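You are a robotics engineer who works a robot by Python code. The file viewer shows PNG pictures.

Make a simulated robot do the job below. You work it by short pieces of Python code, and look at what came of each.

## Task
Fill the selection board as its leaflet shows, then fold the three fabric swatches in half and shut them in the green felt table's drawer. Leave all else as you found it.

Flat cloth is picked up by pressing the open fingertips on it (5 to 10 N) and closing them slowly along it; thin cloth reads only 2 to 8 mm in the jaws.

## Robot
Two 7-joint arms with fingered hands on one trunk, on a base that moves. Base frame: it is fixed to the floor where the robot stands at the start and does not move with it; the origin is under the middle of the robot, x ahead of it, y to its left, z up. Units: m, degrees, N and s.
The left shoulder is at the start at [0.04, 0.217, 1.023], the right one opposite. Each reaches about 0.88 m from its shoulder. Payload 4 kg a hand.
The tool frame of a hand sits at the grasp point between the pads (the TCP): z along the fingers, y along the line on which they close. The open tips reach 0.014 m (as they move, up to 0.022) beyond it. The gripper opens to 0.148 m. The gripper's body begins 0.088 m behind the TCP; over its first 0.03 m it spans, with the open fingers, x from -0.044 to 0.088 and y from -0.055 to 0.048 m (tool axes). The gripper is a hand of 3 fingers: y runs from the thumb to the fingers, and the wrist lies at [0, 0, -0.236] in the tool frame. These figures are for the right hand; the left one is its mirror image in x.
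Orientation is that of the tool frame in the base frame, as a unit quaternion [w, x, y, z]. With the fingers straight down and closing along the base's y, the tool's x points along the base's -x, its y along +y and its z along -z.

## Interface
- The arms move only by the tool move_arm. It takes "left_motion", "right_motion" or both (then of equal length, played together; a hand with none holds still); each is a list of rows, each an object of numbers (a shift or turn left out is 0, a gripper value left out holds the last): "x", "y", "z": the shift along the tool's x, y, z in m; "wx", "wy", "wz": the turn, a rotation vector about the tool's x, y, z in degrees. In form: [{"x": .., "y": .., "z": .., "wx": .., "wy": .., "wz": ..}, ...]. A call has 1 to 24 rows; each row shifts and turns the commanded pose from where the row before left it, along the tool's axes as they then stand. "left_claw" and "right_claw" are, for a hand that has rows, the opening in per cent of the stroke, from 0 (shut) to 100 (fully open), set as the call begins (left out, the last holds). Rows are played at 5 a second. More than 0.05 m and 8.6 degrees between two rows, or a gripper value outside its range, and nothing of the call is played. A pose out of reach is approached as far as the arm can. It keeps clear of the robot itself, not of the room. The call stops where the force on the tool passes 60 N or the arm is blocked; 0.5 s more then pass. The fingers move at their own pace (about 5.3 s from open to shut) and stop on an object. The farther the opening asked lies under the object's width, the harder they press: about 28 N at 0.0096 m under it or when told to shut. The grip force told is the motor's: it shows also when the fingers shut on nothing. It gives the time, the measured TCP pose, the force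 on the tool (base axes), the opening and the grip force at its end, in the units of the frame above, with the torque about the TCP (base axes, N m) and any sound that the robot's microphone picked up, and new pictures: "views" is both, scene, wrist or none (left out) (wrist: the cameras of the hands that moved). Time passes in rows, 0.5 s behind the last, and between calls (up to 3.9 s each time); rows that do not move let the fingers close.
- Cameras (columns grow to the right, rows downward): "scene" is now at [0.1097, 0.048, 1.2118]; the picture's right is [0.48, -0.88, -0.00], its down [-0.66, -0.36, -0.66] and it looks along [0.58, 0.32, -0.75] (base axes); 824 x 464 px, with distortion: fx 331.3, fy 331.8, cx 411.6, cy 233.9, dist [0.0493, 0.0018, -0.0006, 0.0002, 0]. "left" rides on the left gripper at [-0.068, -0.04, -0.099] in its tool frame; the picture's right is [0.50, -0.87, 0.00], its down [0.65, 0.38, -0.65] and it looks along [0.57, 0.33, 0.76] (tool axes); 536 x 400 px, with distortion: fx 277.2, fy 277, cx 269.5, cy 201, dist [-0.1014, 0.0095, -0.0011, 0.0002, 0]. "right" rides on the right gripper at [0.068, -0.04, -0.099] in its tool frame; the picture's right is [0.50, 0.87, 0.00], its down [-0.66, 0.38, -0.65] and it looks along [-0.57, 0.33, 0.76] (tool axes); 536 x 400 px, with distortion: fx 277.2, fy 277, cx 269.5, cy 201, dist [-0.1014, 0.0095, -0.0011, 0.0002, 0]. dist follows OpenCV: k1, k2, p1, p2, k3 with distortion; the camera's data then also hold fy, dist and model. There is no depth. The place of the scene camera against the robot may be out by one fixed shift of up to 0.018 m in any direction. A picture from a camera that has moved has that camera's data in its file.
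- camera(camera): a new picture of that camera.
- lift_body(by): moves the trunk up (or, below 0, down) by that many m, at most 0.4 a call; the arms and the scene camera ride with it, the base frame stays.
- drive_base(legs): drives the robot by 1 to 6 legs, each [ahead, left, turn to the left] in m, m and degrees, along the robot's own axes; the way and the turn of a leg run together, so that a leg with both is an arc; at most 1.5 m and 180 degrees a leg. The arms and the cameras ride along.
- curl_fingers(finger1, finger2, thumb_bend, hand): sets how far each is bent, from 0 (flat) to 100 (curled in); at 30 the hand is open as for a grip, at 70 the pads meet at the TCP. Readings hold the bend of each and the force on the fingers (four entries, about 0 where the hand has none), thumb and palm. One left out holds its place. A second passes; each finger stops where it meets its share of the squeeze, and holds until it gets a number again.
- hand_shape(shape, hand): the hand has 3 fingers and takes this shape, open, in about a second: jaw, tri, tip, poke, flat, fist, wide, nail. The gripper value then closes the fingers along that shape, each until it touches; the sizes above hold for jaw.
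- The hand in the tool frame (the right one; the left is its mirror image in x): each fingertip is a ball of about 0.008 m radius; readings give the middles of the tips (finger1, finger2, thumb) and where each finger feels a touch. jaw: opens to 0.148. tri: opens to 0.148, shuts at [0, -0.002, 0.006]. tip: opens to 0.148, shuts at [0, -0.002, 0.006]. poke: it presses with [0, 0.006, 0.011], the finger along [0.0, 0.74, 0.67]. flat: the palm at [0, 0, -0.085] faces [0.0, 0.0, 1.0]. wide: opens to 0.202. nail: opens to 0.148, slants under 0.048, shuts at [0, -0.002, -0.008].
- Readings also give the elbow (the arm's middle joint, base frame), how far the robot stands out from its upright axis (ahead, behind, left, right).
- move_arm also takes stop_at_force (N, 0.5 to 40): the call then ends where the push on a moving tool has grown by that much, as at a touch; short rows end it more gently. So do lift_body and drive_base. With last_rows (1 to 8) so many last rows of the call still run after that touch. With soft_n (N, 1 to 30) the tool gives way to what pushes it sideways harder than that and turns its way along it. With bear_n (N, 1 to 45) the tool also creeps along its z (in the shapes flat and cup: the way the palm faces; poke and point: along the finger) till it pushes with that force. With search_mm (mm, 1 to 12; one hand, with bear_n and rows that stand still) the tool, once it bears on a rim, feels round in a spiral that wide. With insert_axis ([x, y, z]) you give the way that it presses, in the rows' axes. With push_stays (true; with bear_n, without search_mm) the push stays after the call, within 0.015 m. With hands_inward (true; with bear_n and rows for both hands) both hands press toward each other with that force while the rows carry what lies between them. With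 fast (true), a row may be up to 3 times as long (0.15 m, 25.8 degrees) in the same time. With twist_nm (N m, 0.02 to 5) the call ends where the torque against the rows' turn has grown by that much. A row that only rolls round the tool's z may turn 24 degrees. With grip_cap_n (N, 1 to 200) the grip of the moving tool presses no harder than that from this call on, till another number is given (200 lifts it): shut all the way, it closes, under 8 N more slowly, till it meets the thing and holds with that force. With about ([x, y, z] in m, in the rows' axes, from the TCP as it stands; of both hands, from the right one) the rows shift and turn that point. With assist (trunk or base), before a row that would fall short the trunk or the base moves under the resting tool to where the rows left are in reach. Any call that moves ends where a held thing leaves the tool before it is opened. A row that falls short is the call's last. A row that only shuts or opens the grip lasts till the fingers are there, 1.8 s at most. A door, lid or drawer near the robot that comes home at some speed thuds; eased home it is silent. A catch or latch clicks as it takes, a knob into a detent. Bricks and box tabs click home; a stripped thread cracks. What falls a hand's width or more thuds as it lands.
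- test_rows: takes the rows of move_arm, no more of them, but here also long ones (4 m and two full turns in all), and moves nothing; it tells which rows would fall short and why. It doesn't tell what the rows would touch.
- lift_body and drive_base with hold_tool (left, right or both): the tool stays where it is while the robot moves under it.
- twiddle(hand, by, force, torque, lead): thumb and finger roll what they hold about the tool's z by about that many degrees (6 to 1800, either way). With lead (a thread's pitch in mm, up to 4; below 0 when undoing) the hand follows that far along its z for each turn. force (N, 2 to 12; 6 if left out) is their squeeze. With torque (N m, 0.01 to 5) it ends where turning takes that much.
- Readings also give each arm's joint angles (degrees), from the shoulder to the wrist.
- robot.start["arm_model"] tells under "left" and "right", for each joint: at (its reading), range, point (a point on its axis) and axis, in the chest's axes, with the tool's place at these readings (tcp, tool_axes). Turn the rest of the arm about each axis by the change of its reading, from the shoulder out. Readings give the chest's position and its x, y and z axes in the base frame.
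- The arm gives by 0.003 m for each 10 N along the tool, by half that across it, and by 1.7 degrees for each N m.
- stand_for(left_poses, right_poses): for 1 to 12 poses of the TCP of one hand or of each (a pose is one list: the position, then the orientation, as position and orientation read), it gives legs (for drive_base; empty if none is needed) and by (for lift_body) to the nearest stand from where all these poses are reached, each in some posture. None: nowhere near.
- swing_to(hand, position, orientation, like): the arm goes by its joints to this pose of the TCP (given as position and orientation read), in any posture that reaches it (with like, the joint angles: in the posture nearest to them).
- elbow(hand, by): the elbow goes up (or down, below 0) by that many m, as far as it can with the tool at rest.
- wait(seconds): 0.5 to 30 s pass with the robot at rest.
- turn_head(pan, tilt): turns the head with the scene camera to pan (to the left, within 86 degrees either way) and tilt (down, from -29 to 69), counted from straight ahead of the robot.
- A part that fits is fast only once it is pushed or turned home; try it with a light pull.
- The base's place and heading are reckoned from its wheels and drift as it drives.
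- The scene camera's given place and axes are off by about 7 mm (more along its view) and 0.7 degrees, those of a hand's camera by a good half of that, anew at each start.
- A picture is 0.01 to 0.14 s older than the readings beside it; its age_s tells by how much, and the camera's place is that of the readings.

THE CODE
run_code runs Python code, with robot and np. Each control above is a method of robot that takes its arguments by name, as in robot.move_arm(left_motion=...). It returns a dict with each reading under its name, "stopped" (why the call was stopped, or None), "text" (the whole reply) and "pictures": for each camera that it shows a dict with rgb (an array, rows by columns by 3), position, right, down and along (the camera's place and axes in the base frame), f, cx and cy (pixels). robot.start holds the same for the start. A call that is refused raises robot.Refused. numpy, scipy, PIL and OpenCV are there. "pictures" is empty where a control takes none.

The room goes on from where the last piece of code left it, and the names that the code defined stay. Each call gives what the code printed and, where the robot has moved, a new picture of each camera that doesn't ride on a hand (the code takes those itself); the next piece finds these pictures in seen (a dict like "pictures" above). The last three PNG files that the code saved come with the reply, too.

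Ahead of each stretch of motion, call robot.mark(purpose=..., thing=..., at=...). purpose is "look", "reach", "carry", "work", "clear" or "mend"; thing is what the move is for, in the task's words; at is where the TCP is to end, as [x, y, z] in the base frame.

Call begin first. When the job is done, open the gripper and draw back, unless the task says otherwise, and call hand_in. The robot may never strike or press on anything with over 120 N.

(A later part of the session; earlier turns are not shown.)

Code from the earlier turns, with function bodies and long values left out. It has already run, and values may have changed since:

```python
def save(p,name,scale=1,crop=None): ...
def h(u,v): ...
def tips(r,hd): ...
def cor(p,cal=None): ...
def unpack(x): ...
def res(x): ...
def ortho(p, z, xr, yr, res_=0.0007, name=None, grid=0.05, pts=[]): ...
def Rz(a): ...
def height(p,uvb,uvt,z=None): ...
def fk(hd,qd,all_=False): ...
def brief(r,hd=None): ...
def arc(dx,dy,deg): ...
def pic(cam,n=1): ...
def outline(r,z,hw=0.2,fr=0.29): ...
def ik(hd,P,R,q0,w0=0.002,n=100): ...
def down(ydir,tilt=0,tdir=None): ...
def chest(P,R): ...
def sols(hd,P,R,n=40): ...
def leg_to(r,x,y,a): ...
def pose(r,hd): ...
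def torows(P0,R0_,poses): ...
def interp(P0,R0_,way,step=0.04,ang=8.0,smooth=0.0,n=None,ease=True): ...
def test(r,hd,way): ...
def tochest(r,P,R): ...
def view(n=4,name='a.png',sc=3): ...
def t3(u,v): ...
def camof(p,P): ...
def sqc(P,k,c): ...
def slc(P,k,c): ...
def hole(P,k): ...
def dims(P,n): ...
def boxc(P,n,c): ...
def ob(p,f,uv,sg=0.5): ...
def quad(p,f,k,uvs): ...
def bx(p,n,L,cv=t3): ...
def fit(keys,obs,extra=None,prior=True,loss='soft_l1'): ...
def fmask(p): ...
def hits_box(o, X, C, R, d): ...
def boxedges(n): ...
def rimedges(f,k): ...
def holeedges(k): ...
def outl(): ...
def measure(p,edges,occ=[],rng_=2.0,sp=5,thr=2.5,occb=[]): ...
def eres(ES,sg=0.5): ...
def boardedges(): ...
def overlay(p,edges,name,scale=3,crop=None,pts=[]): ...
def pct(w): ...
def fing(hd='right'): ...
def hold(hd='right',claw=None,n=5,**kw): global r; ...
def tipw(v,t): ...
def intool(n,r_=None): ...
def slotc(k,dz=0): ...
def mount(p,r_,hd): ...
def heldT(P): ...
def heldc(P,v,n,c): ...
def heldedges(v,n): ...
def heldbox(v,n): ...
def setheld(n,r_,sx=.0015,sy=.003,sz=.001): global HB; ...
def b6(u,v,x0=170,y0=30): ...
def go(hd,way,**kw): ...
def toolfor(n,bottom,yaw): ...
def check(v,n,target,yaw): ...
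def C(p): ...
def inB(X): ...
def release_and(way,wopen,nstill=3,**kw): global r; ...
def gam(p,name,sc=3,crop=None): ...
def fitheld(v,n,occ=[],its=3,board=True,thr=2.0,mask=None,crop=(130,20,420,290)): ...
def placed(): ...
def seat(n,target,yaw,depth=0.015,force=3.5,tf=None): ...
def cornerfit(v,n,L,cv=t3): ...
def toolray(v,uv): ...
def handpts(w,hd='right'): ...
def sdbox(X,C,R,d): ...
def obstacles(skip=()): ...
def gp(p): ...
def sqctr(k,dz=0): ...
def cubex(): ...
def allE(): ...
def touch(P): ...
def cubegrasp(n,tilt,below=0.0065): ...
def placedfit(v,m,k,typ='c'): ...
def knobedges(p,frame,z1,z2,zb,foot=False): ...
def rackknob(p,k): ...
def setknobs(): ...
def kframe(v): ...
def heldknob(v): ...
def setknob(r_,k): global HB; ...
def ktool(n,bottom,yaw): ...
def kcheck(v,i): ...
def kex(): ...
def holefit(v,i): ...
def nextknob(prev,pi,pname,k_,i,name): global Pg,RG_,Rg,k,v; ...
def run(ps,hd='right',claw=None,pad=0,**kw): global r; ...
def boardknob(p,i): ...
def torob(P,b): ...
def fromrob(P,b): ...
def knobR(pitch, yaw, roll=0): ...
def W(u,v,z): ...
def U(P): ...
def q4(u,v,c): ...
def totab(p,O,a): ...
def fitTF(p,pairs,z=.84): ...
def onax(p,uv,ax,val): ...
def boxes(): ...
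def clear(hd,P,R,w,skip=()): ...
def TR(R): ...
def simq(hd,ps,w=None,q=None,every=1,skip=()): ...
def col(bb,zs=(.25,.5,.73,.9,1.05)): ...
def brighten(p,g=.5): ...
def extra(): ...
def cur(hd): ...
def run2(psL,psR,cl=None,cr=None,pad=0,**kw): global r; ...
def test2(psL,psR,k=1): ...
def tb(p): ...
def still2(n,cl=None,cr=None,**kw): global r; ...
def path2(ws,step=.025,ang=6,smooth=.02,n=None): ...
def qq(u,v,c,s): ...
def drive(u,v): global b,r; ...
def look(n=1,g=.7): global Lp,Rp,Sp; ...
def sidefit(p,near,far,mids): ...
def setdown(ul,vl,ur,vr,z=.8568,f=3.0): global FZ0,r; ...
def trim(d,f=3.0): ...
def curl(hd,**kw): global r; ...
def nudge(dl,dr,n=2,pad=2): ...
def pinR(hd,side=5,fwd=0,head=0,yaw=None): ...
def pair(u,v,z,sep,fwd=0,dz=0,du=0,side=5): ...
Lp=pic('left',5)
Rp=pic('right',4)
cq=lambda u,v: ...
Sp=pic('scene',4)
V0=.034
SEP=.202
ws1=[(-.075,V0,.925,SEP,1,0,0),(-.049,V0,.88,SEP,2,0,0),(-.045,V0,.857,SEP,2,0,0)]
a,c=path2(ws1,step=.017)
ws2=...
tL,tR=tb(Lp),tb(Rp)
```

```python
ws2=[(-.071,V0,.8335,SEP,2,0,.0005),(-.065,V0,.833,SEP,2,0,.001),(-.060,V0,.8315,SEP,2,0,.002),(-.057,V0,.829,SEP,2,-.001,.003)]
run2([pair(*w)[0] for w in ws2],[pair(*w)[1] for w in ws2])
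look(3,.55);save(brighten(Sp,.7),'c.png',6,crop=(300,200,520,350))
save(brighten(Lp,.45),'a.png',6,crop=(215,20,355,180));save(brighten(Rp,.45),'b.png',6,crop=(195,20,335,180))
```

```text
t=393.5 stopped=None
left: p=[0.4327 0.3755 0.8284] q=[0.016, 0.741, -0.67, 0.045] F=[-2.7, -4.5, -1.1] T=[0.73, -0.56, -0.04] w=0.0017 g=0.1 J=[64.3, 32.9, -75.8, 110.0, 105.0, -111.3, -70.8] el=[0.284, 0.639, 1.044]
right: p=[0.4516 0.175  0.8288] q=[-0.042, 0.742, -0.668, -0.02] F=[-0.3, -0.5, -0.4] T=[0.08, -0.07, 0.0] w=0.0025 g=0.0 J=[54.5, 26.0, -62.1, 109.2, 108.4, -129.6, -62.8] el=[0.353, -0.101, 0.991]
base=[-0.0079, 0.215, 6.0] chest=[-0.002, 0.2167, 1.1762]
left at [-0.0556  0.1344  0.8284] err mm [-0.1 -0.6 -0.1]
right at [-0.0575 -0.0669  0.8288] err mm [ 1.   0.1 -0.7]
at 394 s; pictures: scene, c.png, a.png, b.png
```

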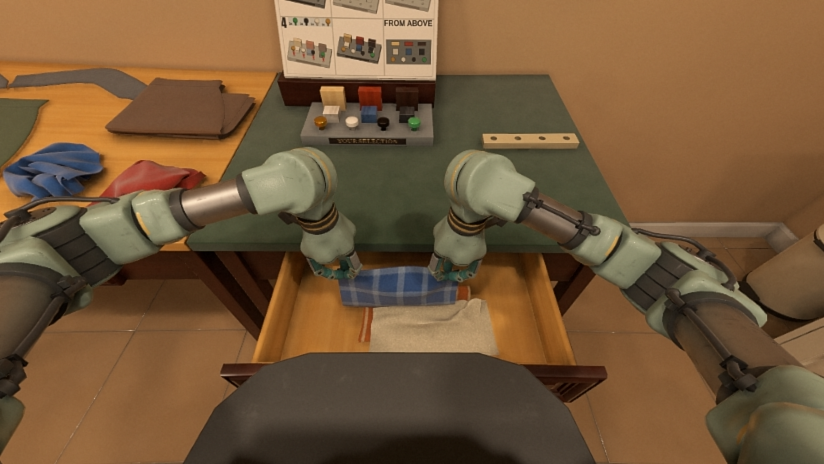

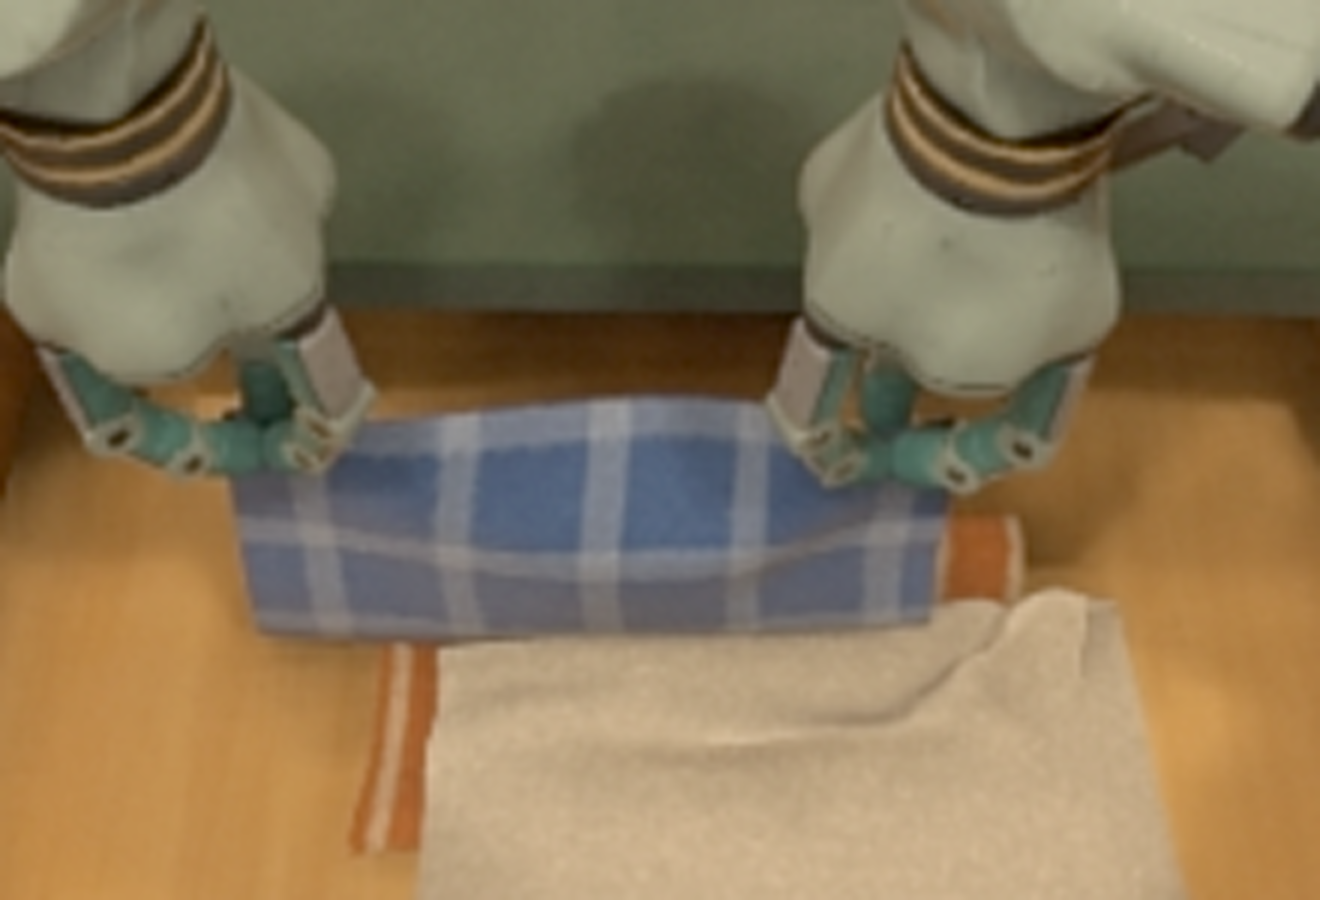

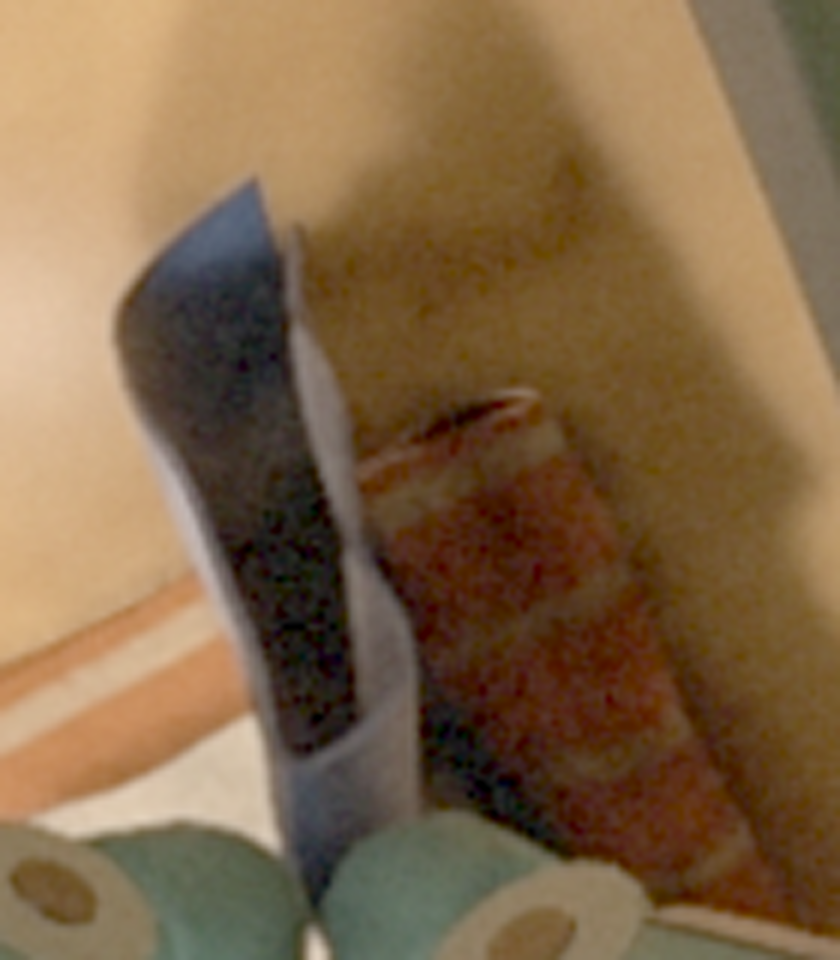

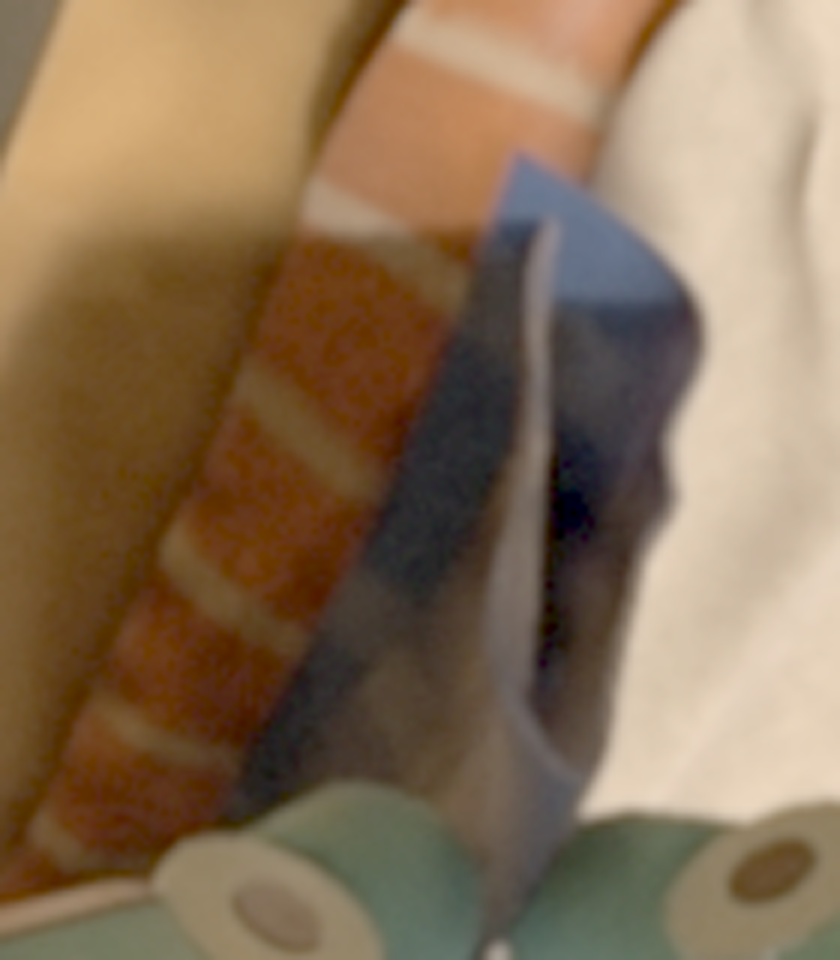

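```python
ws2=[(-.060,V0,.8255,SEP,2,-.004,.003),(-.067,V0,.821,SEP,1.5,-.006,.002),(-.076,V0,.8155,SEP,1,-.006,0),(-.086,V0,.8085,SEP,0,-.005,-.002),(-.096,V0,.80,SEP,-1,-.004,-.003),(-.106,V0,.79,SEP,-2,-.004,-.004)]
run2([pair(*w)[0] for w in ws2],[pair(*w)[1] for w in ws2])
look(2,.55);save(brighten(Sp,.7),'c.png',6,crop=(300,200,520,350))
```

```text
t=395.5 stopped=None
left: p=[0.38   0.37   0.7877] q=[0.043, 0.743, -0.668, 0.021] F=[-2.6, -4.4, -0.9] T=[0.75, -0.52, -0.1] w=0.0017 g=0.1 J=[58.8, 34.3, -78.5, 114.7, 102.1, -109.2, -67.9] el=[0.265, 0.645, 1.017]
right: p=[0.4066 0.1697 0.7918] q=[-0.015, 0.741, -0.67, -0.044] F=[-0.5, -0.4, -0.6] T=[0.1, -0.07, -0.01] w=0.0025 g=0.1 J=[48.6, 27.0, -63.2, 112.5, 106.9, -128.9, -60.9] el=[0.331, -0.109, 0.964]
base=[-0.0079, 0.215, 6.0] chest=[-0.0023, 0.2167, 1.1763]
left at [-0.1085  0.1344  0.7877] err mm [-0.5 -0.6 -0.3]
right at [-0.1028 -0.0676  0.7918] err mm [ 1.2 -0.6 -0.2]
at 395 s; pictures: scene, a.png, b.png, c.png
```

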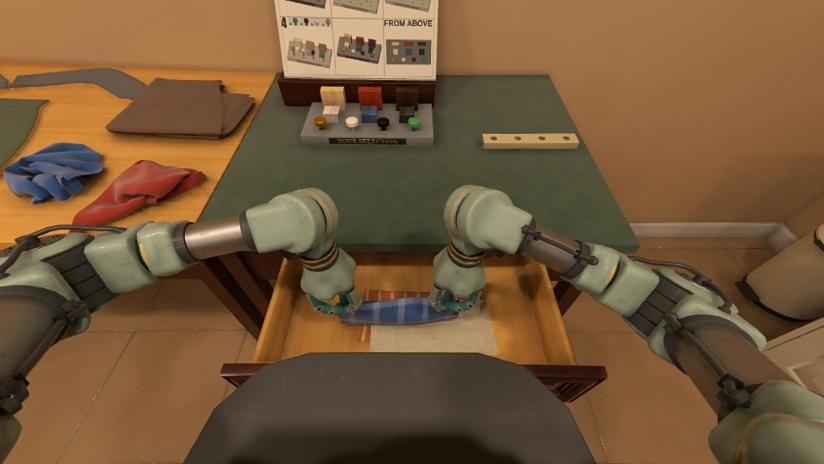

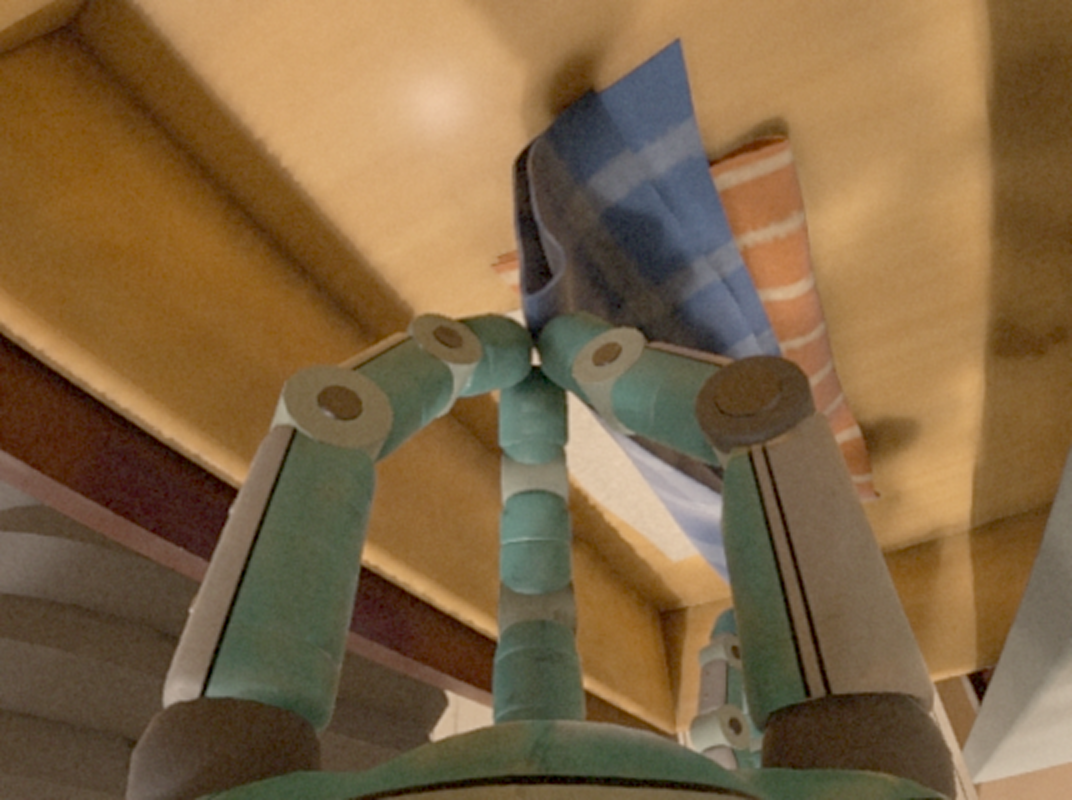

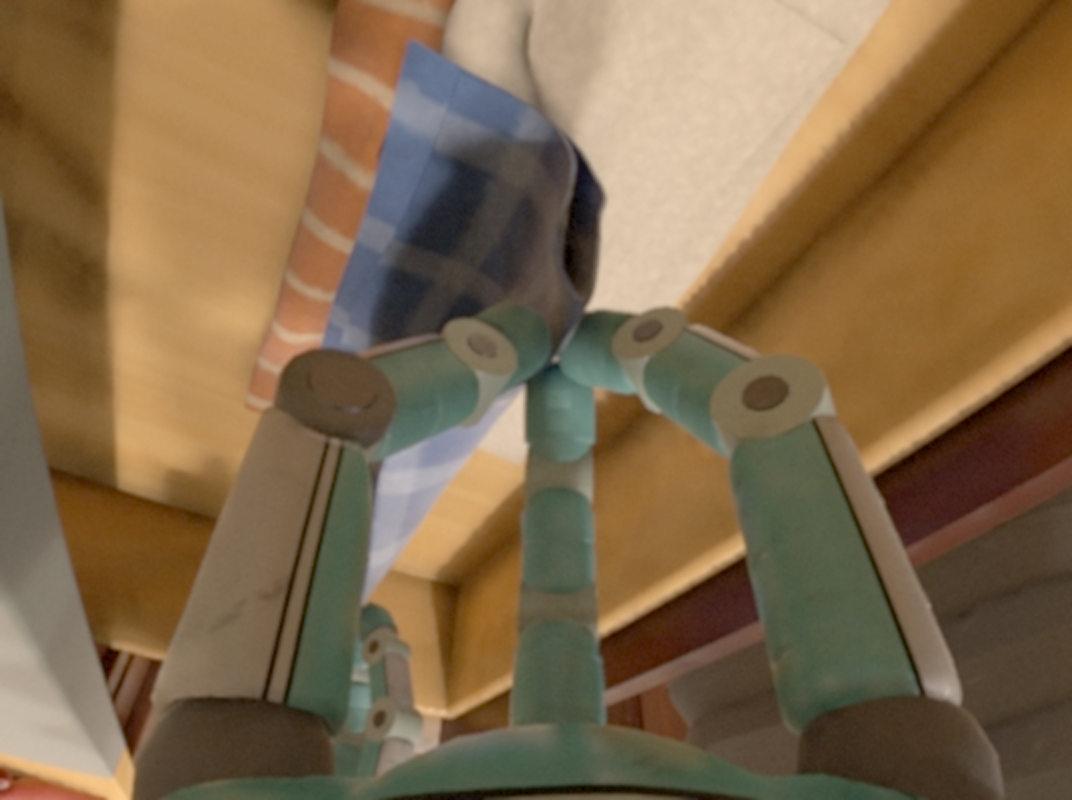

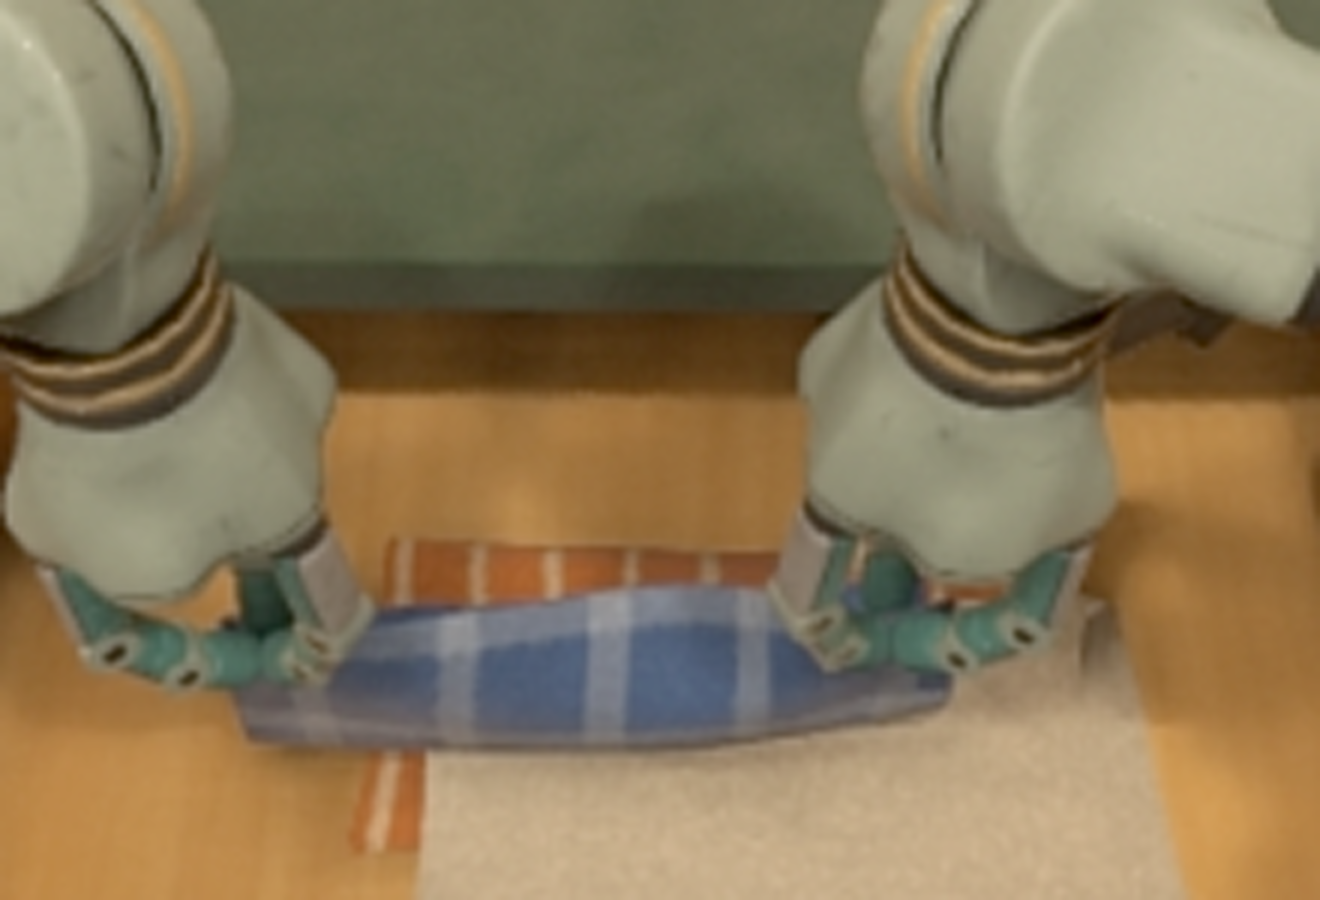

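```python
tL,tR=tb(Lp),tb(Rp)
print('L low corner',onax(tL,h(679,38),2,.684),'top corner',onax(tL,h(592,88),2,.686))
print('L top edge',[onax(tL,h(*q),2,.689) for q in ((655,185),(690,240),(735,305))],'low',[onax(tL,h(*q),2,.688) for q in ((712,180),(745,262),(775,345))])
print('R low corner',onax(tR,h(411,40),2,.69),'top corner',onax(tR,h(463,72),2,.692))
save(brighten(Lp,.7),'a.png',6,crop=(235,5,405,185));save(brighten(Rp,.7),'b.png',6,crop=(150,5,320,185))
```

```text
L low corner [-0.0449  0.1584  0.684 ] top corner [-0.0756  0.1588  0.686 ]
L top edge [array([-0.0705,  0.1189,  0.689 ]), array([-0.067 ,  0.0913,  0.689 ]), array([-0.0604,  0.0518,  0.689 ])] low [array([-0.0516,  0.1101,  0.688 ]), array([-0.0506,  0.07  ,  0.688 ]), array([-0.0502,  0.0189,  0.688 ])]
R low corner [-0.0387 -0.0887  0.69  ] top corner [-0.0571 -0.0883  0.692 ]
at 395 s; pictures: a.png, b.png
```

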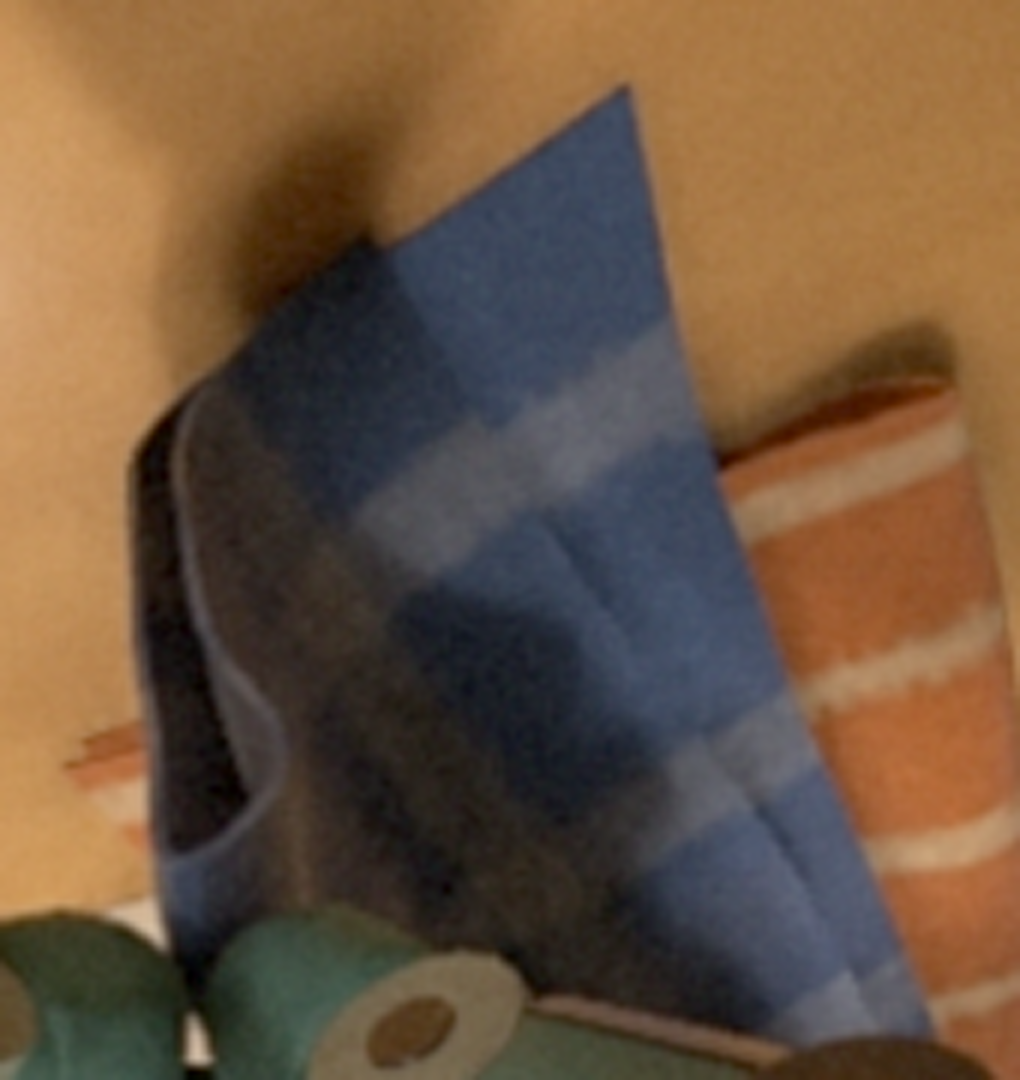

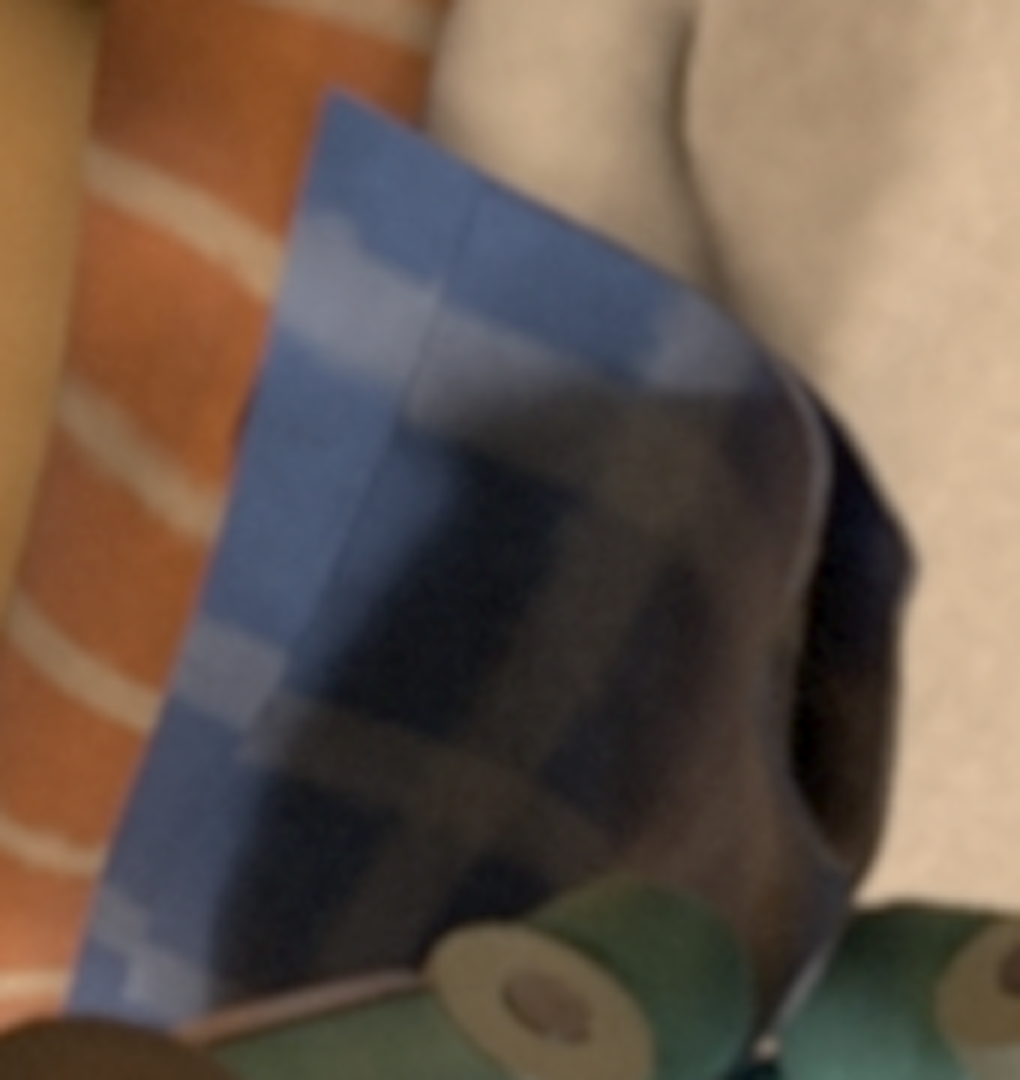

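```python
wsu=[(-.094,V0,.802,SEP,0,-.004,-.002),(-.082,V0,.814,SEP,2,-.003,0),(-.070,V0,.825,SEP,5,-.002,.002),(-.059,V0,.832,SEP,8,-.002,.004),(-.050,V0,.8345,SEP,10,-.002,.006),(-.045,V0,.834,SEP,11,-.003,.007),(-.044,V0,.831,SEP,11,-.004,.007)]
wsd=[(-.045,V0,.827,SEP,11,-.005,.007),(-.050,V0,.8215,SEP,11,-.007,.007),(-.057,V0,.815,SEP,10,-.008,.006),(-.066,V0,.807,SEP,8,-.008,.005),(-.076,V0,.798,SEP,5,-.007,.003),(-.087,V0,.788,SEP,2,-.006,.001)]
for w in wsu+wsd: print(w,[clear(hd,P,R,.002,skip=('floor',))[1] for hd,(P,R) in zip(('left','right'),pair(*w))])
robot.mark(purpose='mend',thing='blue fabric swatch',at=[float(x) for x in pair(*wsd[-1])[1][0]])
run2([pair(*w)[0] for w in wsu],[pair(*w)[1] for w in wsu])
look(3,.55);save(brighten(Sp,.7),'c.png',6,crop=(300,200,520,350))
```

```text
(-0.094, 0.034, 0.802, 0.202, 0, -0.004, -0.002) [np.float64(0.041), np.float64(0.039)]
(-0.082, 0.034, 0.814, 0.202, 2, -0.003, 0) [np.float64(0.034), np.float64(0.035)]
(-0.07, 0.034, 0.825, 0.202, 5, -0.002, 0.002) [np.float64(0.032), np.float64(0.034)]
(-0.059, 0.034, 0.832, 0.202, 8, -0.002, 0.004) [np.float64(0.027), np.float64(0.032)]
(-0.05, 0.034, 0.8345, 0.202, 10, -0.002, 0.006) [np.float64(0.021), np.float64(0.027)]
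(-0.045, 0.034, 0.834, 0.202, 11, -0.003, 0.007) [np.float64(0.016), np.float64(0.023)]
(-0.044, 0.034, 0.831, 0.202, 11, -0.004, 0.007) [np.float64(0.013), np.float64(0.021)]
(-0.045, 0.034, 0.827, 0.202, 11, -0.005, 0.007) [np.float64(0.013), np.float64(0.021)]
(-0.05, 0.034, 0.8215, 0.202, 11, -0.007, 0.007) [np.float64(0.014), np.float64(0.023)]
(-0.057, 0.034, 0.815, 0.202, 10, -0.008, 0.006) [np.float64(0.017), np.float64(0.026)]
(-0.066, 0.034, 0.807, 0.202, 8, -0.008, 0.005) [np.float64(0.019), np.float64(0.028)]
(-0.076, 0.034, 0.798, 0.202, 5, -0.007, 0.003) [np.float64(0.024), np.float64(0.029)]
(-0.087, 0.034, 0.788, 0.202, 2, -0.006, 0.001) [np.float64(0.034), np.float64(0.035)]
t=397.3 stopped=None
left: p=[0.448  0.3771 0.8294] q=[-0.042, 0.736, -0.669, 0.097] F=[-2.1, -3.8, -0.4] T=[0.6, -0.44, 0.02] w=0.0017 g=0.1 J=[61.9, 33.7, -74.6, 114.5, 94.4, -110.3, -69.6] el=[0.276, 0.643, 1.033]
right: p=[0.4622 0.1758 0.8328] q=[-0.099, 0.741, -0.663, 0.034] F=[-0.6, 0.2, -0.1] T=[-0.04, -0.1, -0.01] w=0.0025 g=0.0 J=[52.0, 26.5, -61.1, 114.8, 98.6, -129.4, -62.4] el=[0.344, -0.105, 0.98]
base=[-0.0079, 0.215, 6.0] chest=[-0.0021, 0.2167, 1.1759]
left at [-0.0402  0.1344  0.8294] err mm [ 0.3 -0.6  0.4]
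right at [-0.0469 -0.0672  0.8328] err mm [ 0.6 -0.2 -0.2]
at 398 s; pictures: scene, a.png, b.png, c.png
```

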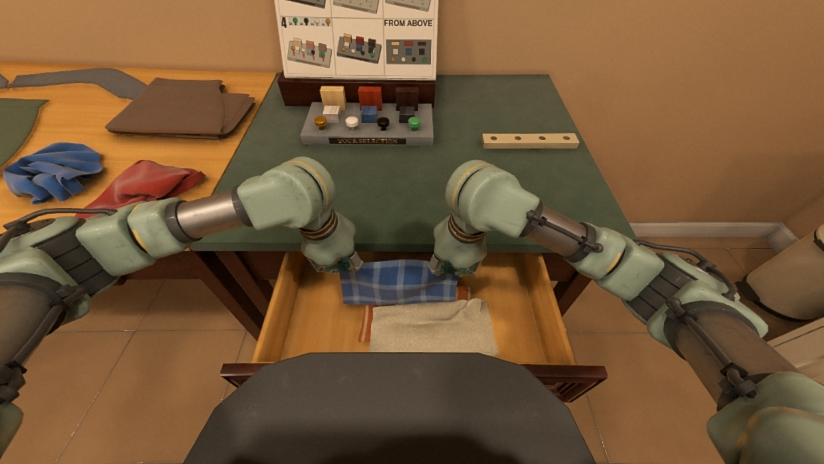

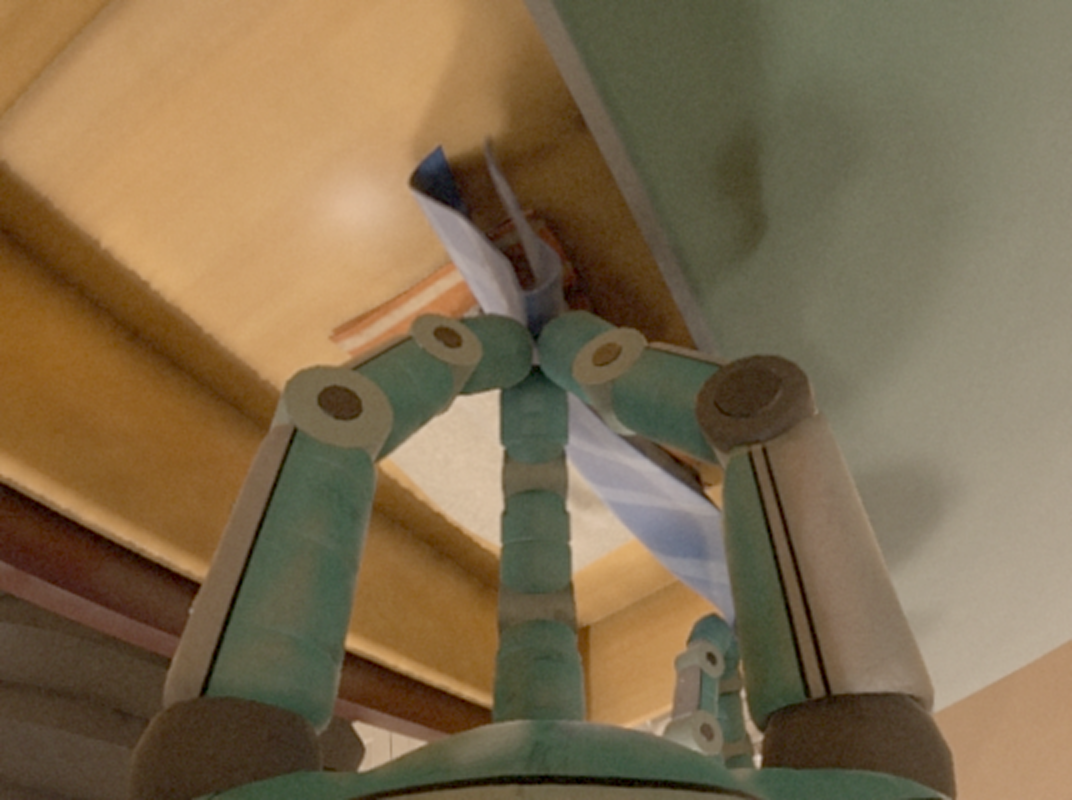

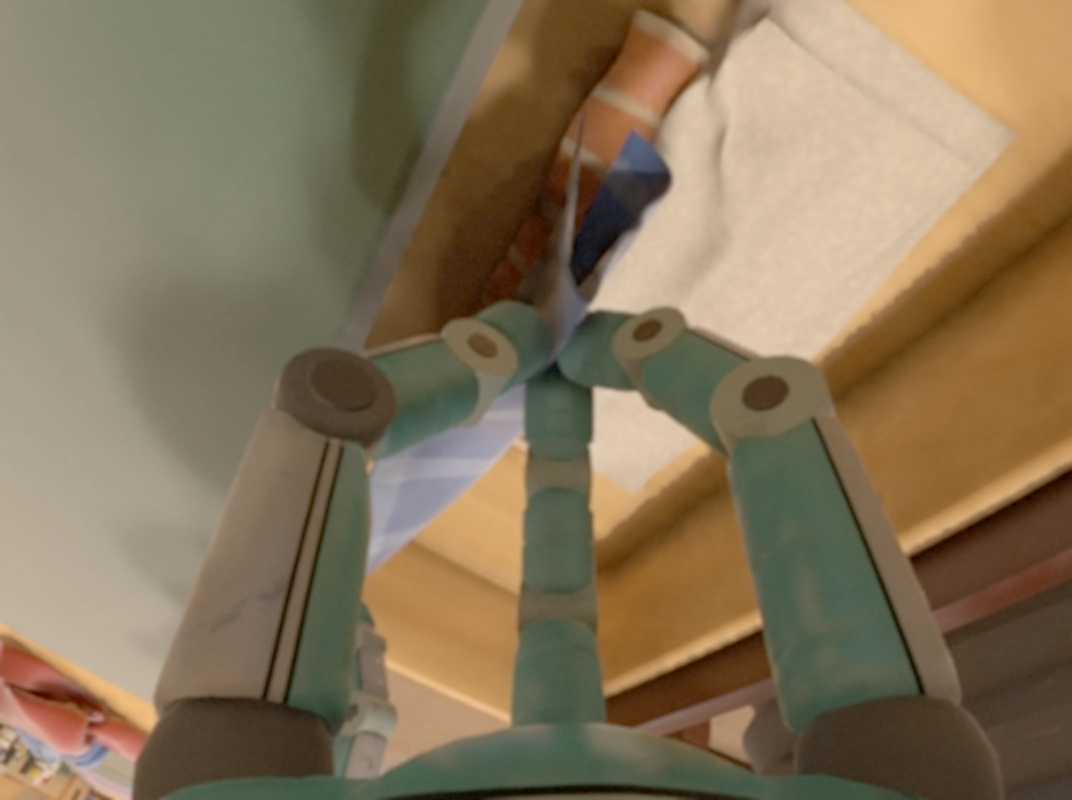

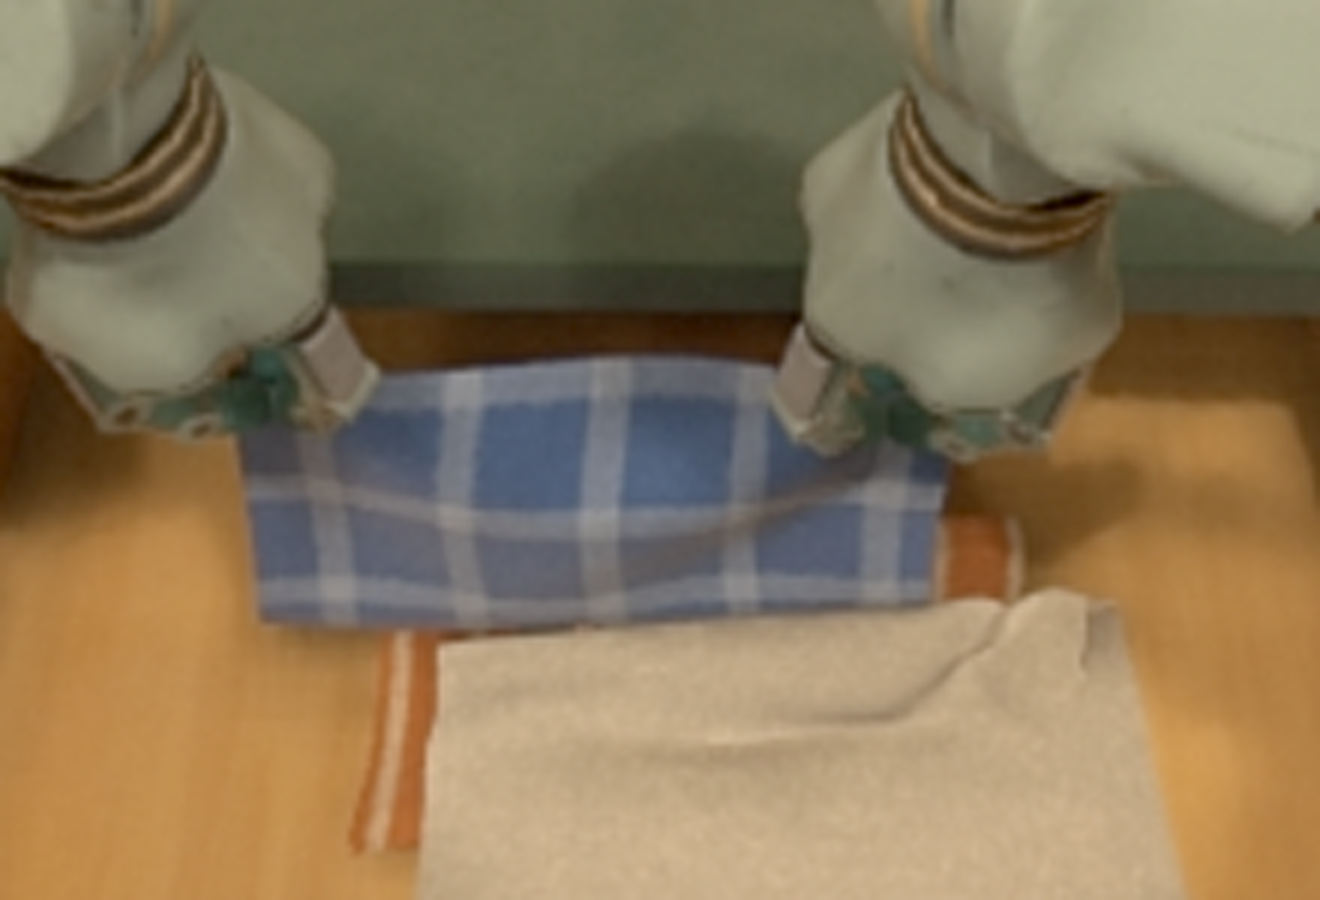

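```python
tL,tR=tb(Lp),tb(Rp)
print('L low corner',onax(tL,h(441,145),2,.684),'far corner',onax(tL,h(488,137),2,.703))
print('R low corner',onax(tR,h(631,129),2,.69),'far corner',onax(tR,h(583,115),2,.70))
print('R far edge',[onax(tR,h(*q),2,.696) for q in ((572,175),(558,230),(525,290))])
save(brighten(Lp,.6),'a.png',6,crop=(190,40,340,190));save(brighten(Rp,.6),'b.png',6,crop=(210,40,360,190))
```

```text
L low corner [-0.0407  0.1586  0.684 ] far corner [-0.0223  0.1552  0.703 ]
R low corner [-0.0376 -0.0905  0.69  ] far corner [-0.0183 -0.0866  0.7   ]
R far edge [array([-0.0273, -0.0628,  0.696 ]), array([-0.0351, -0.0382,  0.696 ]), array([-0.0375, -0.0024,  0.696 ])]
at 398 s; pictures: a.png, b.png
```

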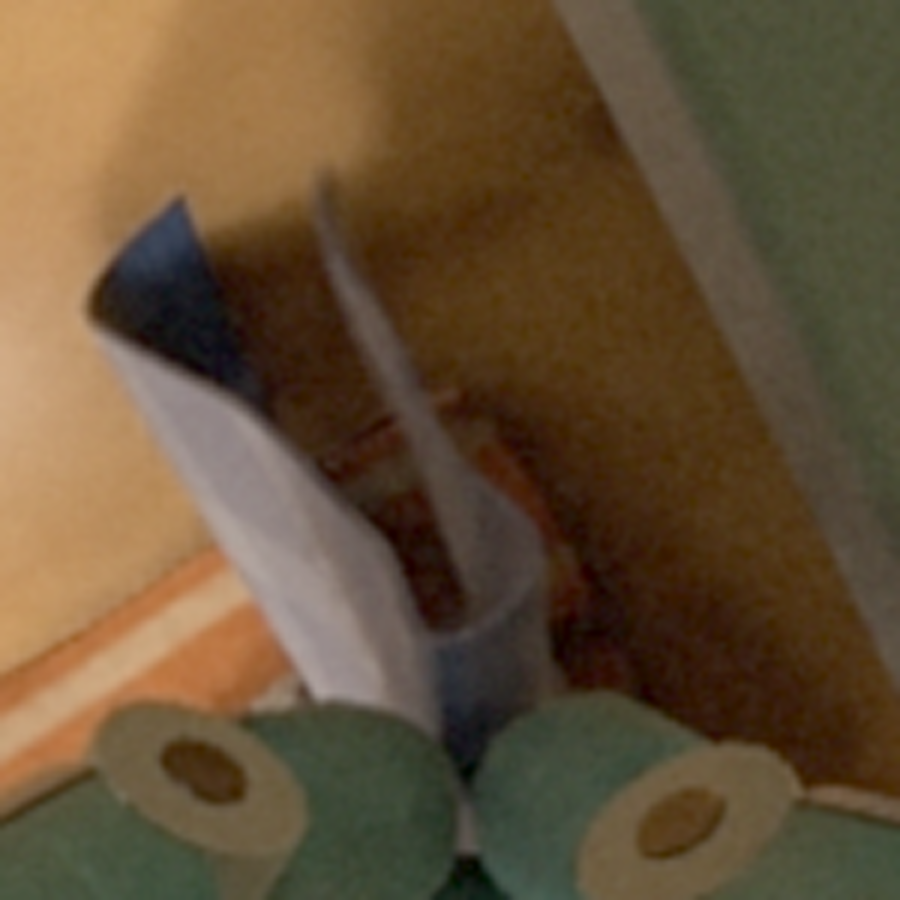

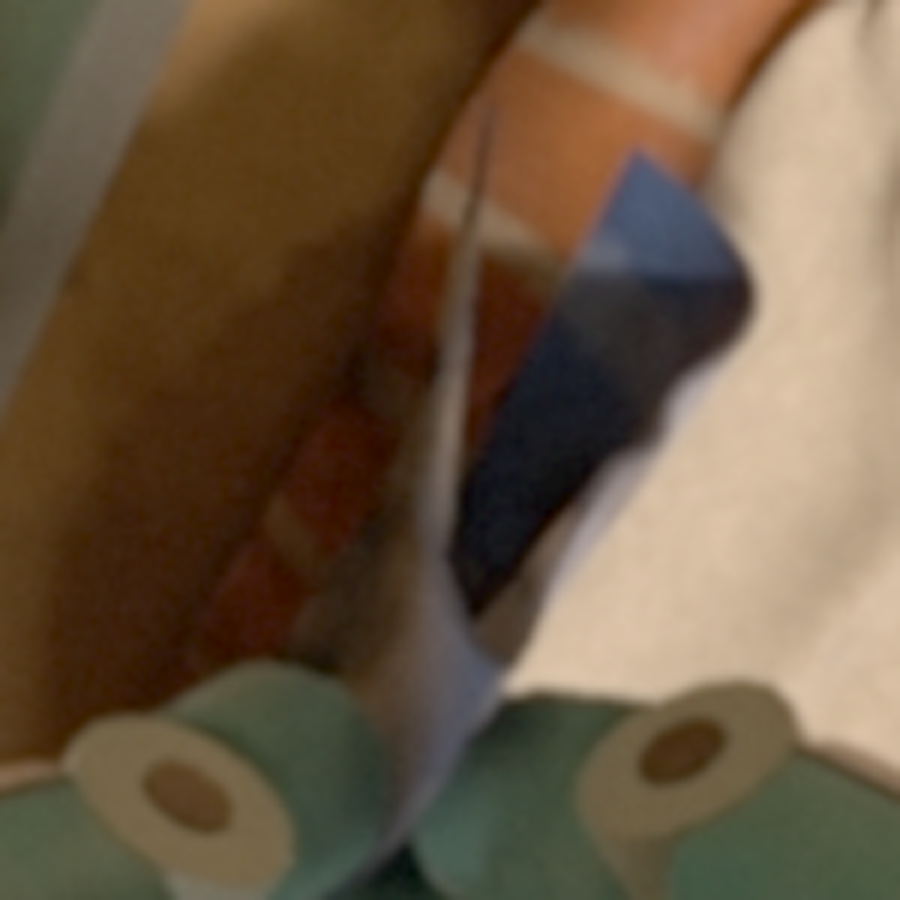

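```python
Ls=[(-.043,.8235),(-.0475,.817),(-.054,.81),(-.062,.802),(-.072,.793),(-.084,.783)]
Rs=[(-.053,.831),(-.059,.8265),(-.066,.820),(-.073,.812),(-.080,.802),(-.088,.791)]
tl=[11,11,10,8,5,2]
ws=[((l[0]+q[0])/2,V0,(l[1]+q[1])/2,SEP,t,l[1]-q[1],l[0]-q[0]) for l,q,t in zip(Ls,Rs,tl)]
cl=[clear('left',*pair(*w)[0],.002,skip=('floor',))[1] for w in ws];print(cl)
if min(cl)>.009:
    run2([pair(*w)[0] for w in ws],[pair(*w)[1] for w in ws])
    look(2,.55);save(brighten(Sp,.7),'c.png',6,crop=(300,200,520,350))
```

```text
[np.float64(0.014), np.float64(0.015), np.float64(0.016), np.float64(0.017), np.float64(0.022), np.float64(0.031)]
t=399.7 stopped=None
left: p=[0.4041 0.3728 0.783 ] q=[0.018, 0.742, -0.669, 0.044] F=[-3.3, -4.8, -0.4] T=[0.81, -0.63, -0.03] w=0.0017 g=0.0 J=[57.7, 33.7, -77.0, 112.6, 97.1, -108.1, -70.8] el=[0.264, 0.642, 1.012]
right: p=[0.4221 0.1714 0.7902] q=[-0.04, 0.743, -0.668, -0.019] F=[0.2, -0.2, -0.1] T=[0.03, 0.03, 0.0] w=0.0025 g=0.1 J=[47.9, 26.7, -62.6, 112.5, 101.7, -127.9, -63.1] el=[0.328, -0.108, 0.96]
base=[-0.0079, 0.215, 6.0] chest=[-0.0023, 0.2167, 1.1763]
left at [-0.0843  0.1347  0.783 ] err mm [-0.3 -0.3  0. ]
right at [-0.0872 -0.0675  0.7902] err mm [ 0.8 -0.5 -0.8]
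at 400 s; pictures: scene, a.png, b.png, c.png
```

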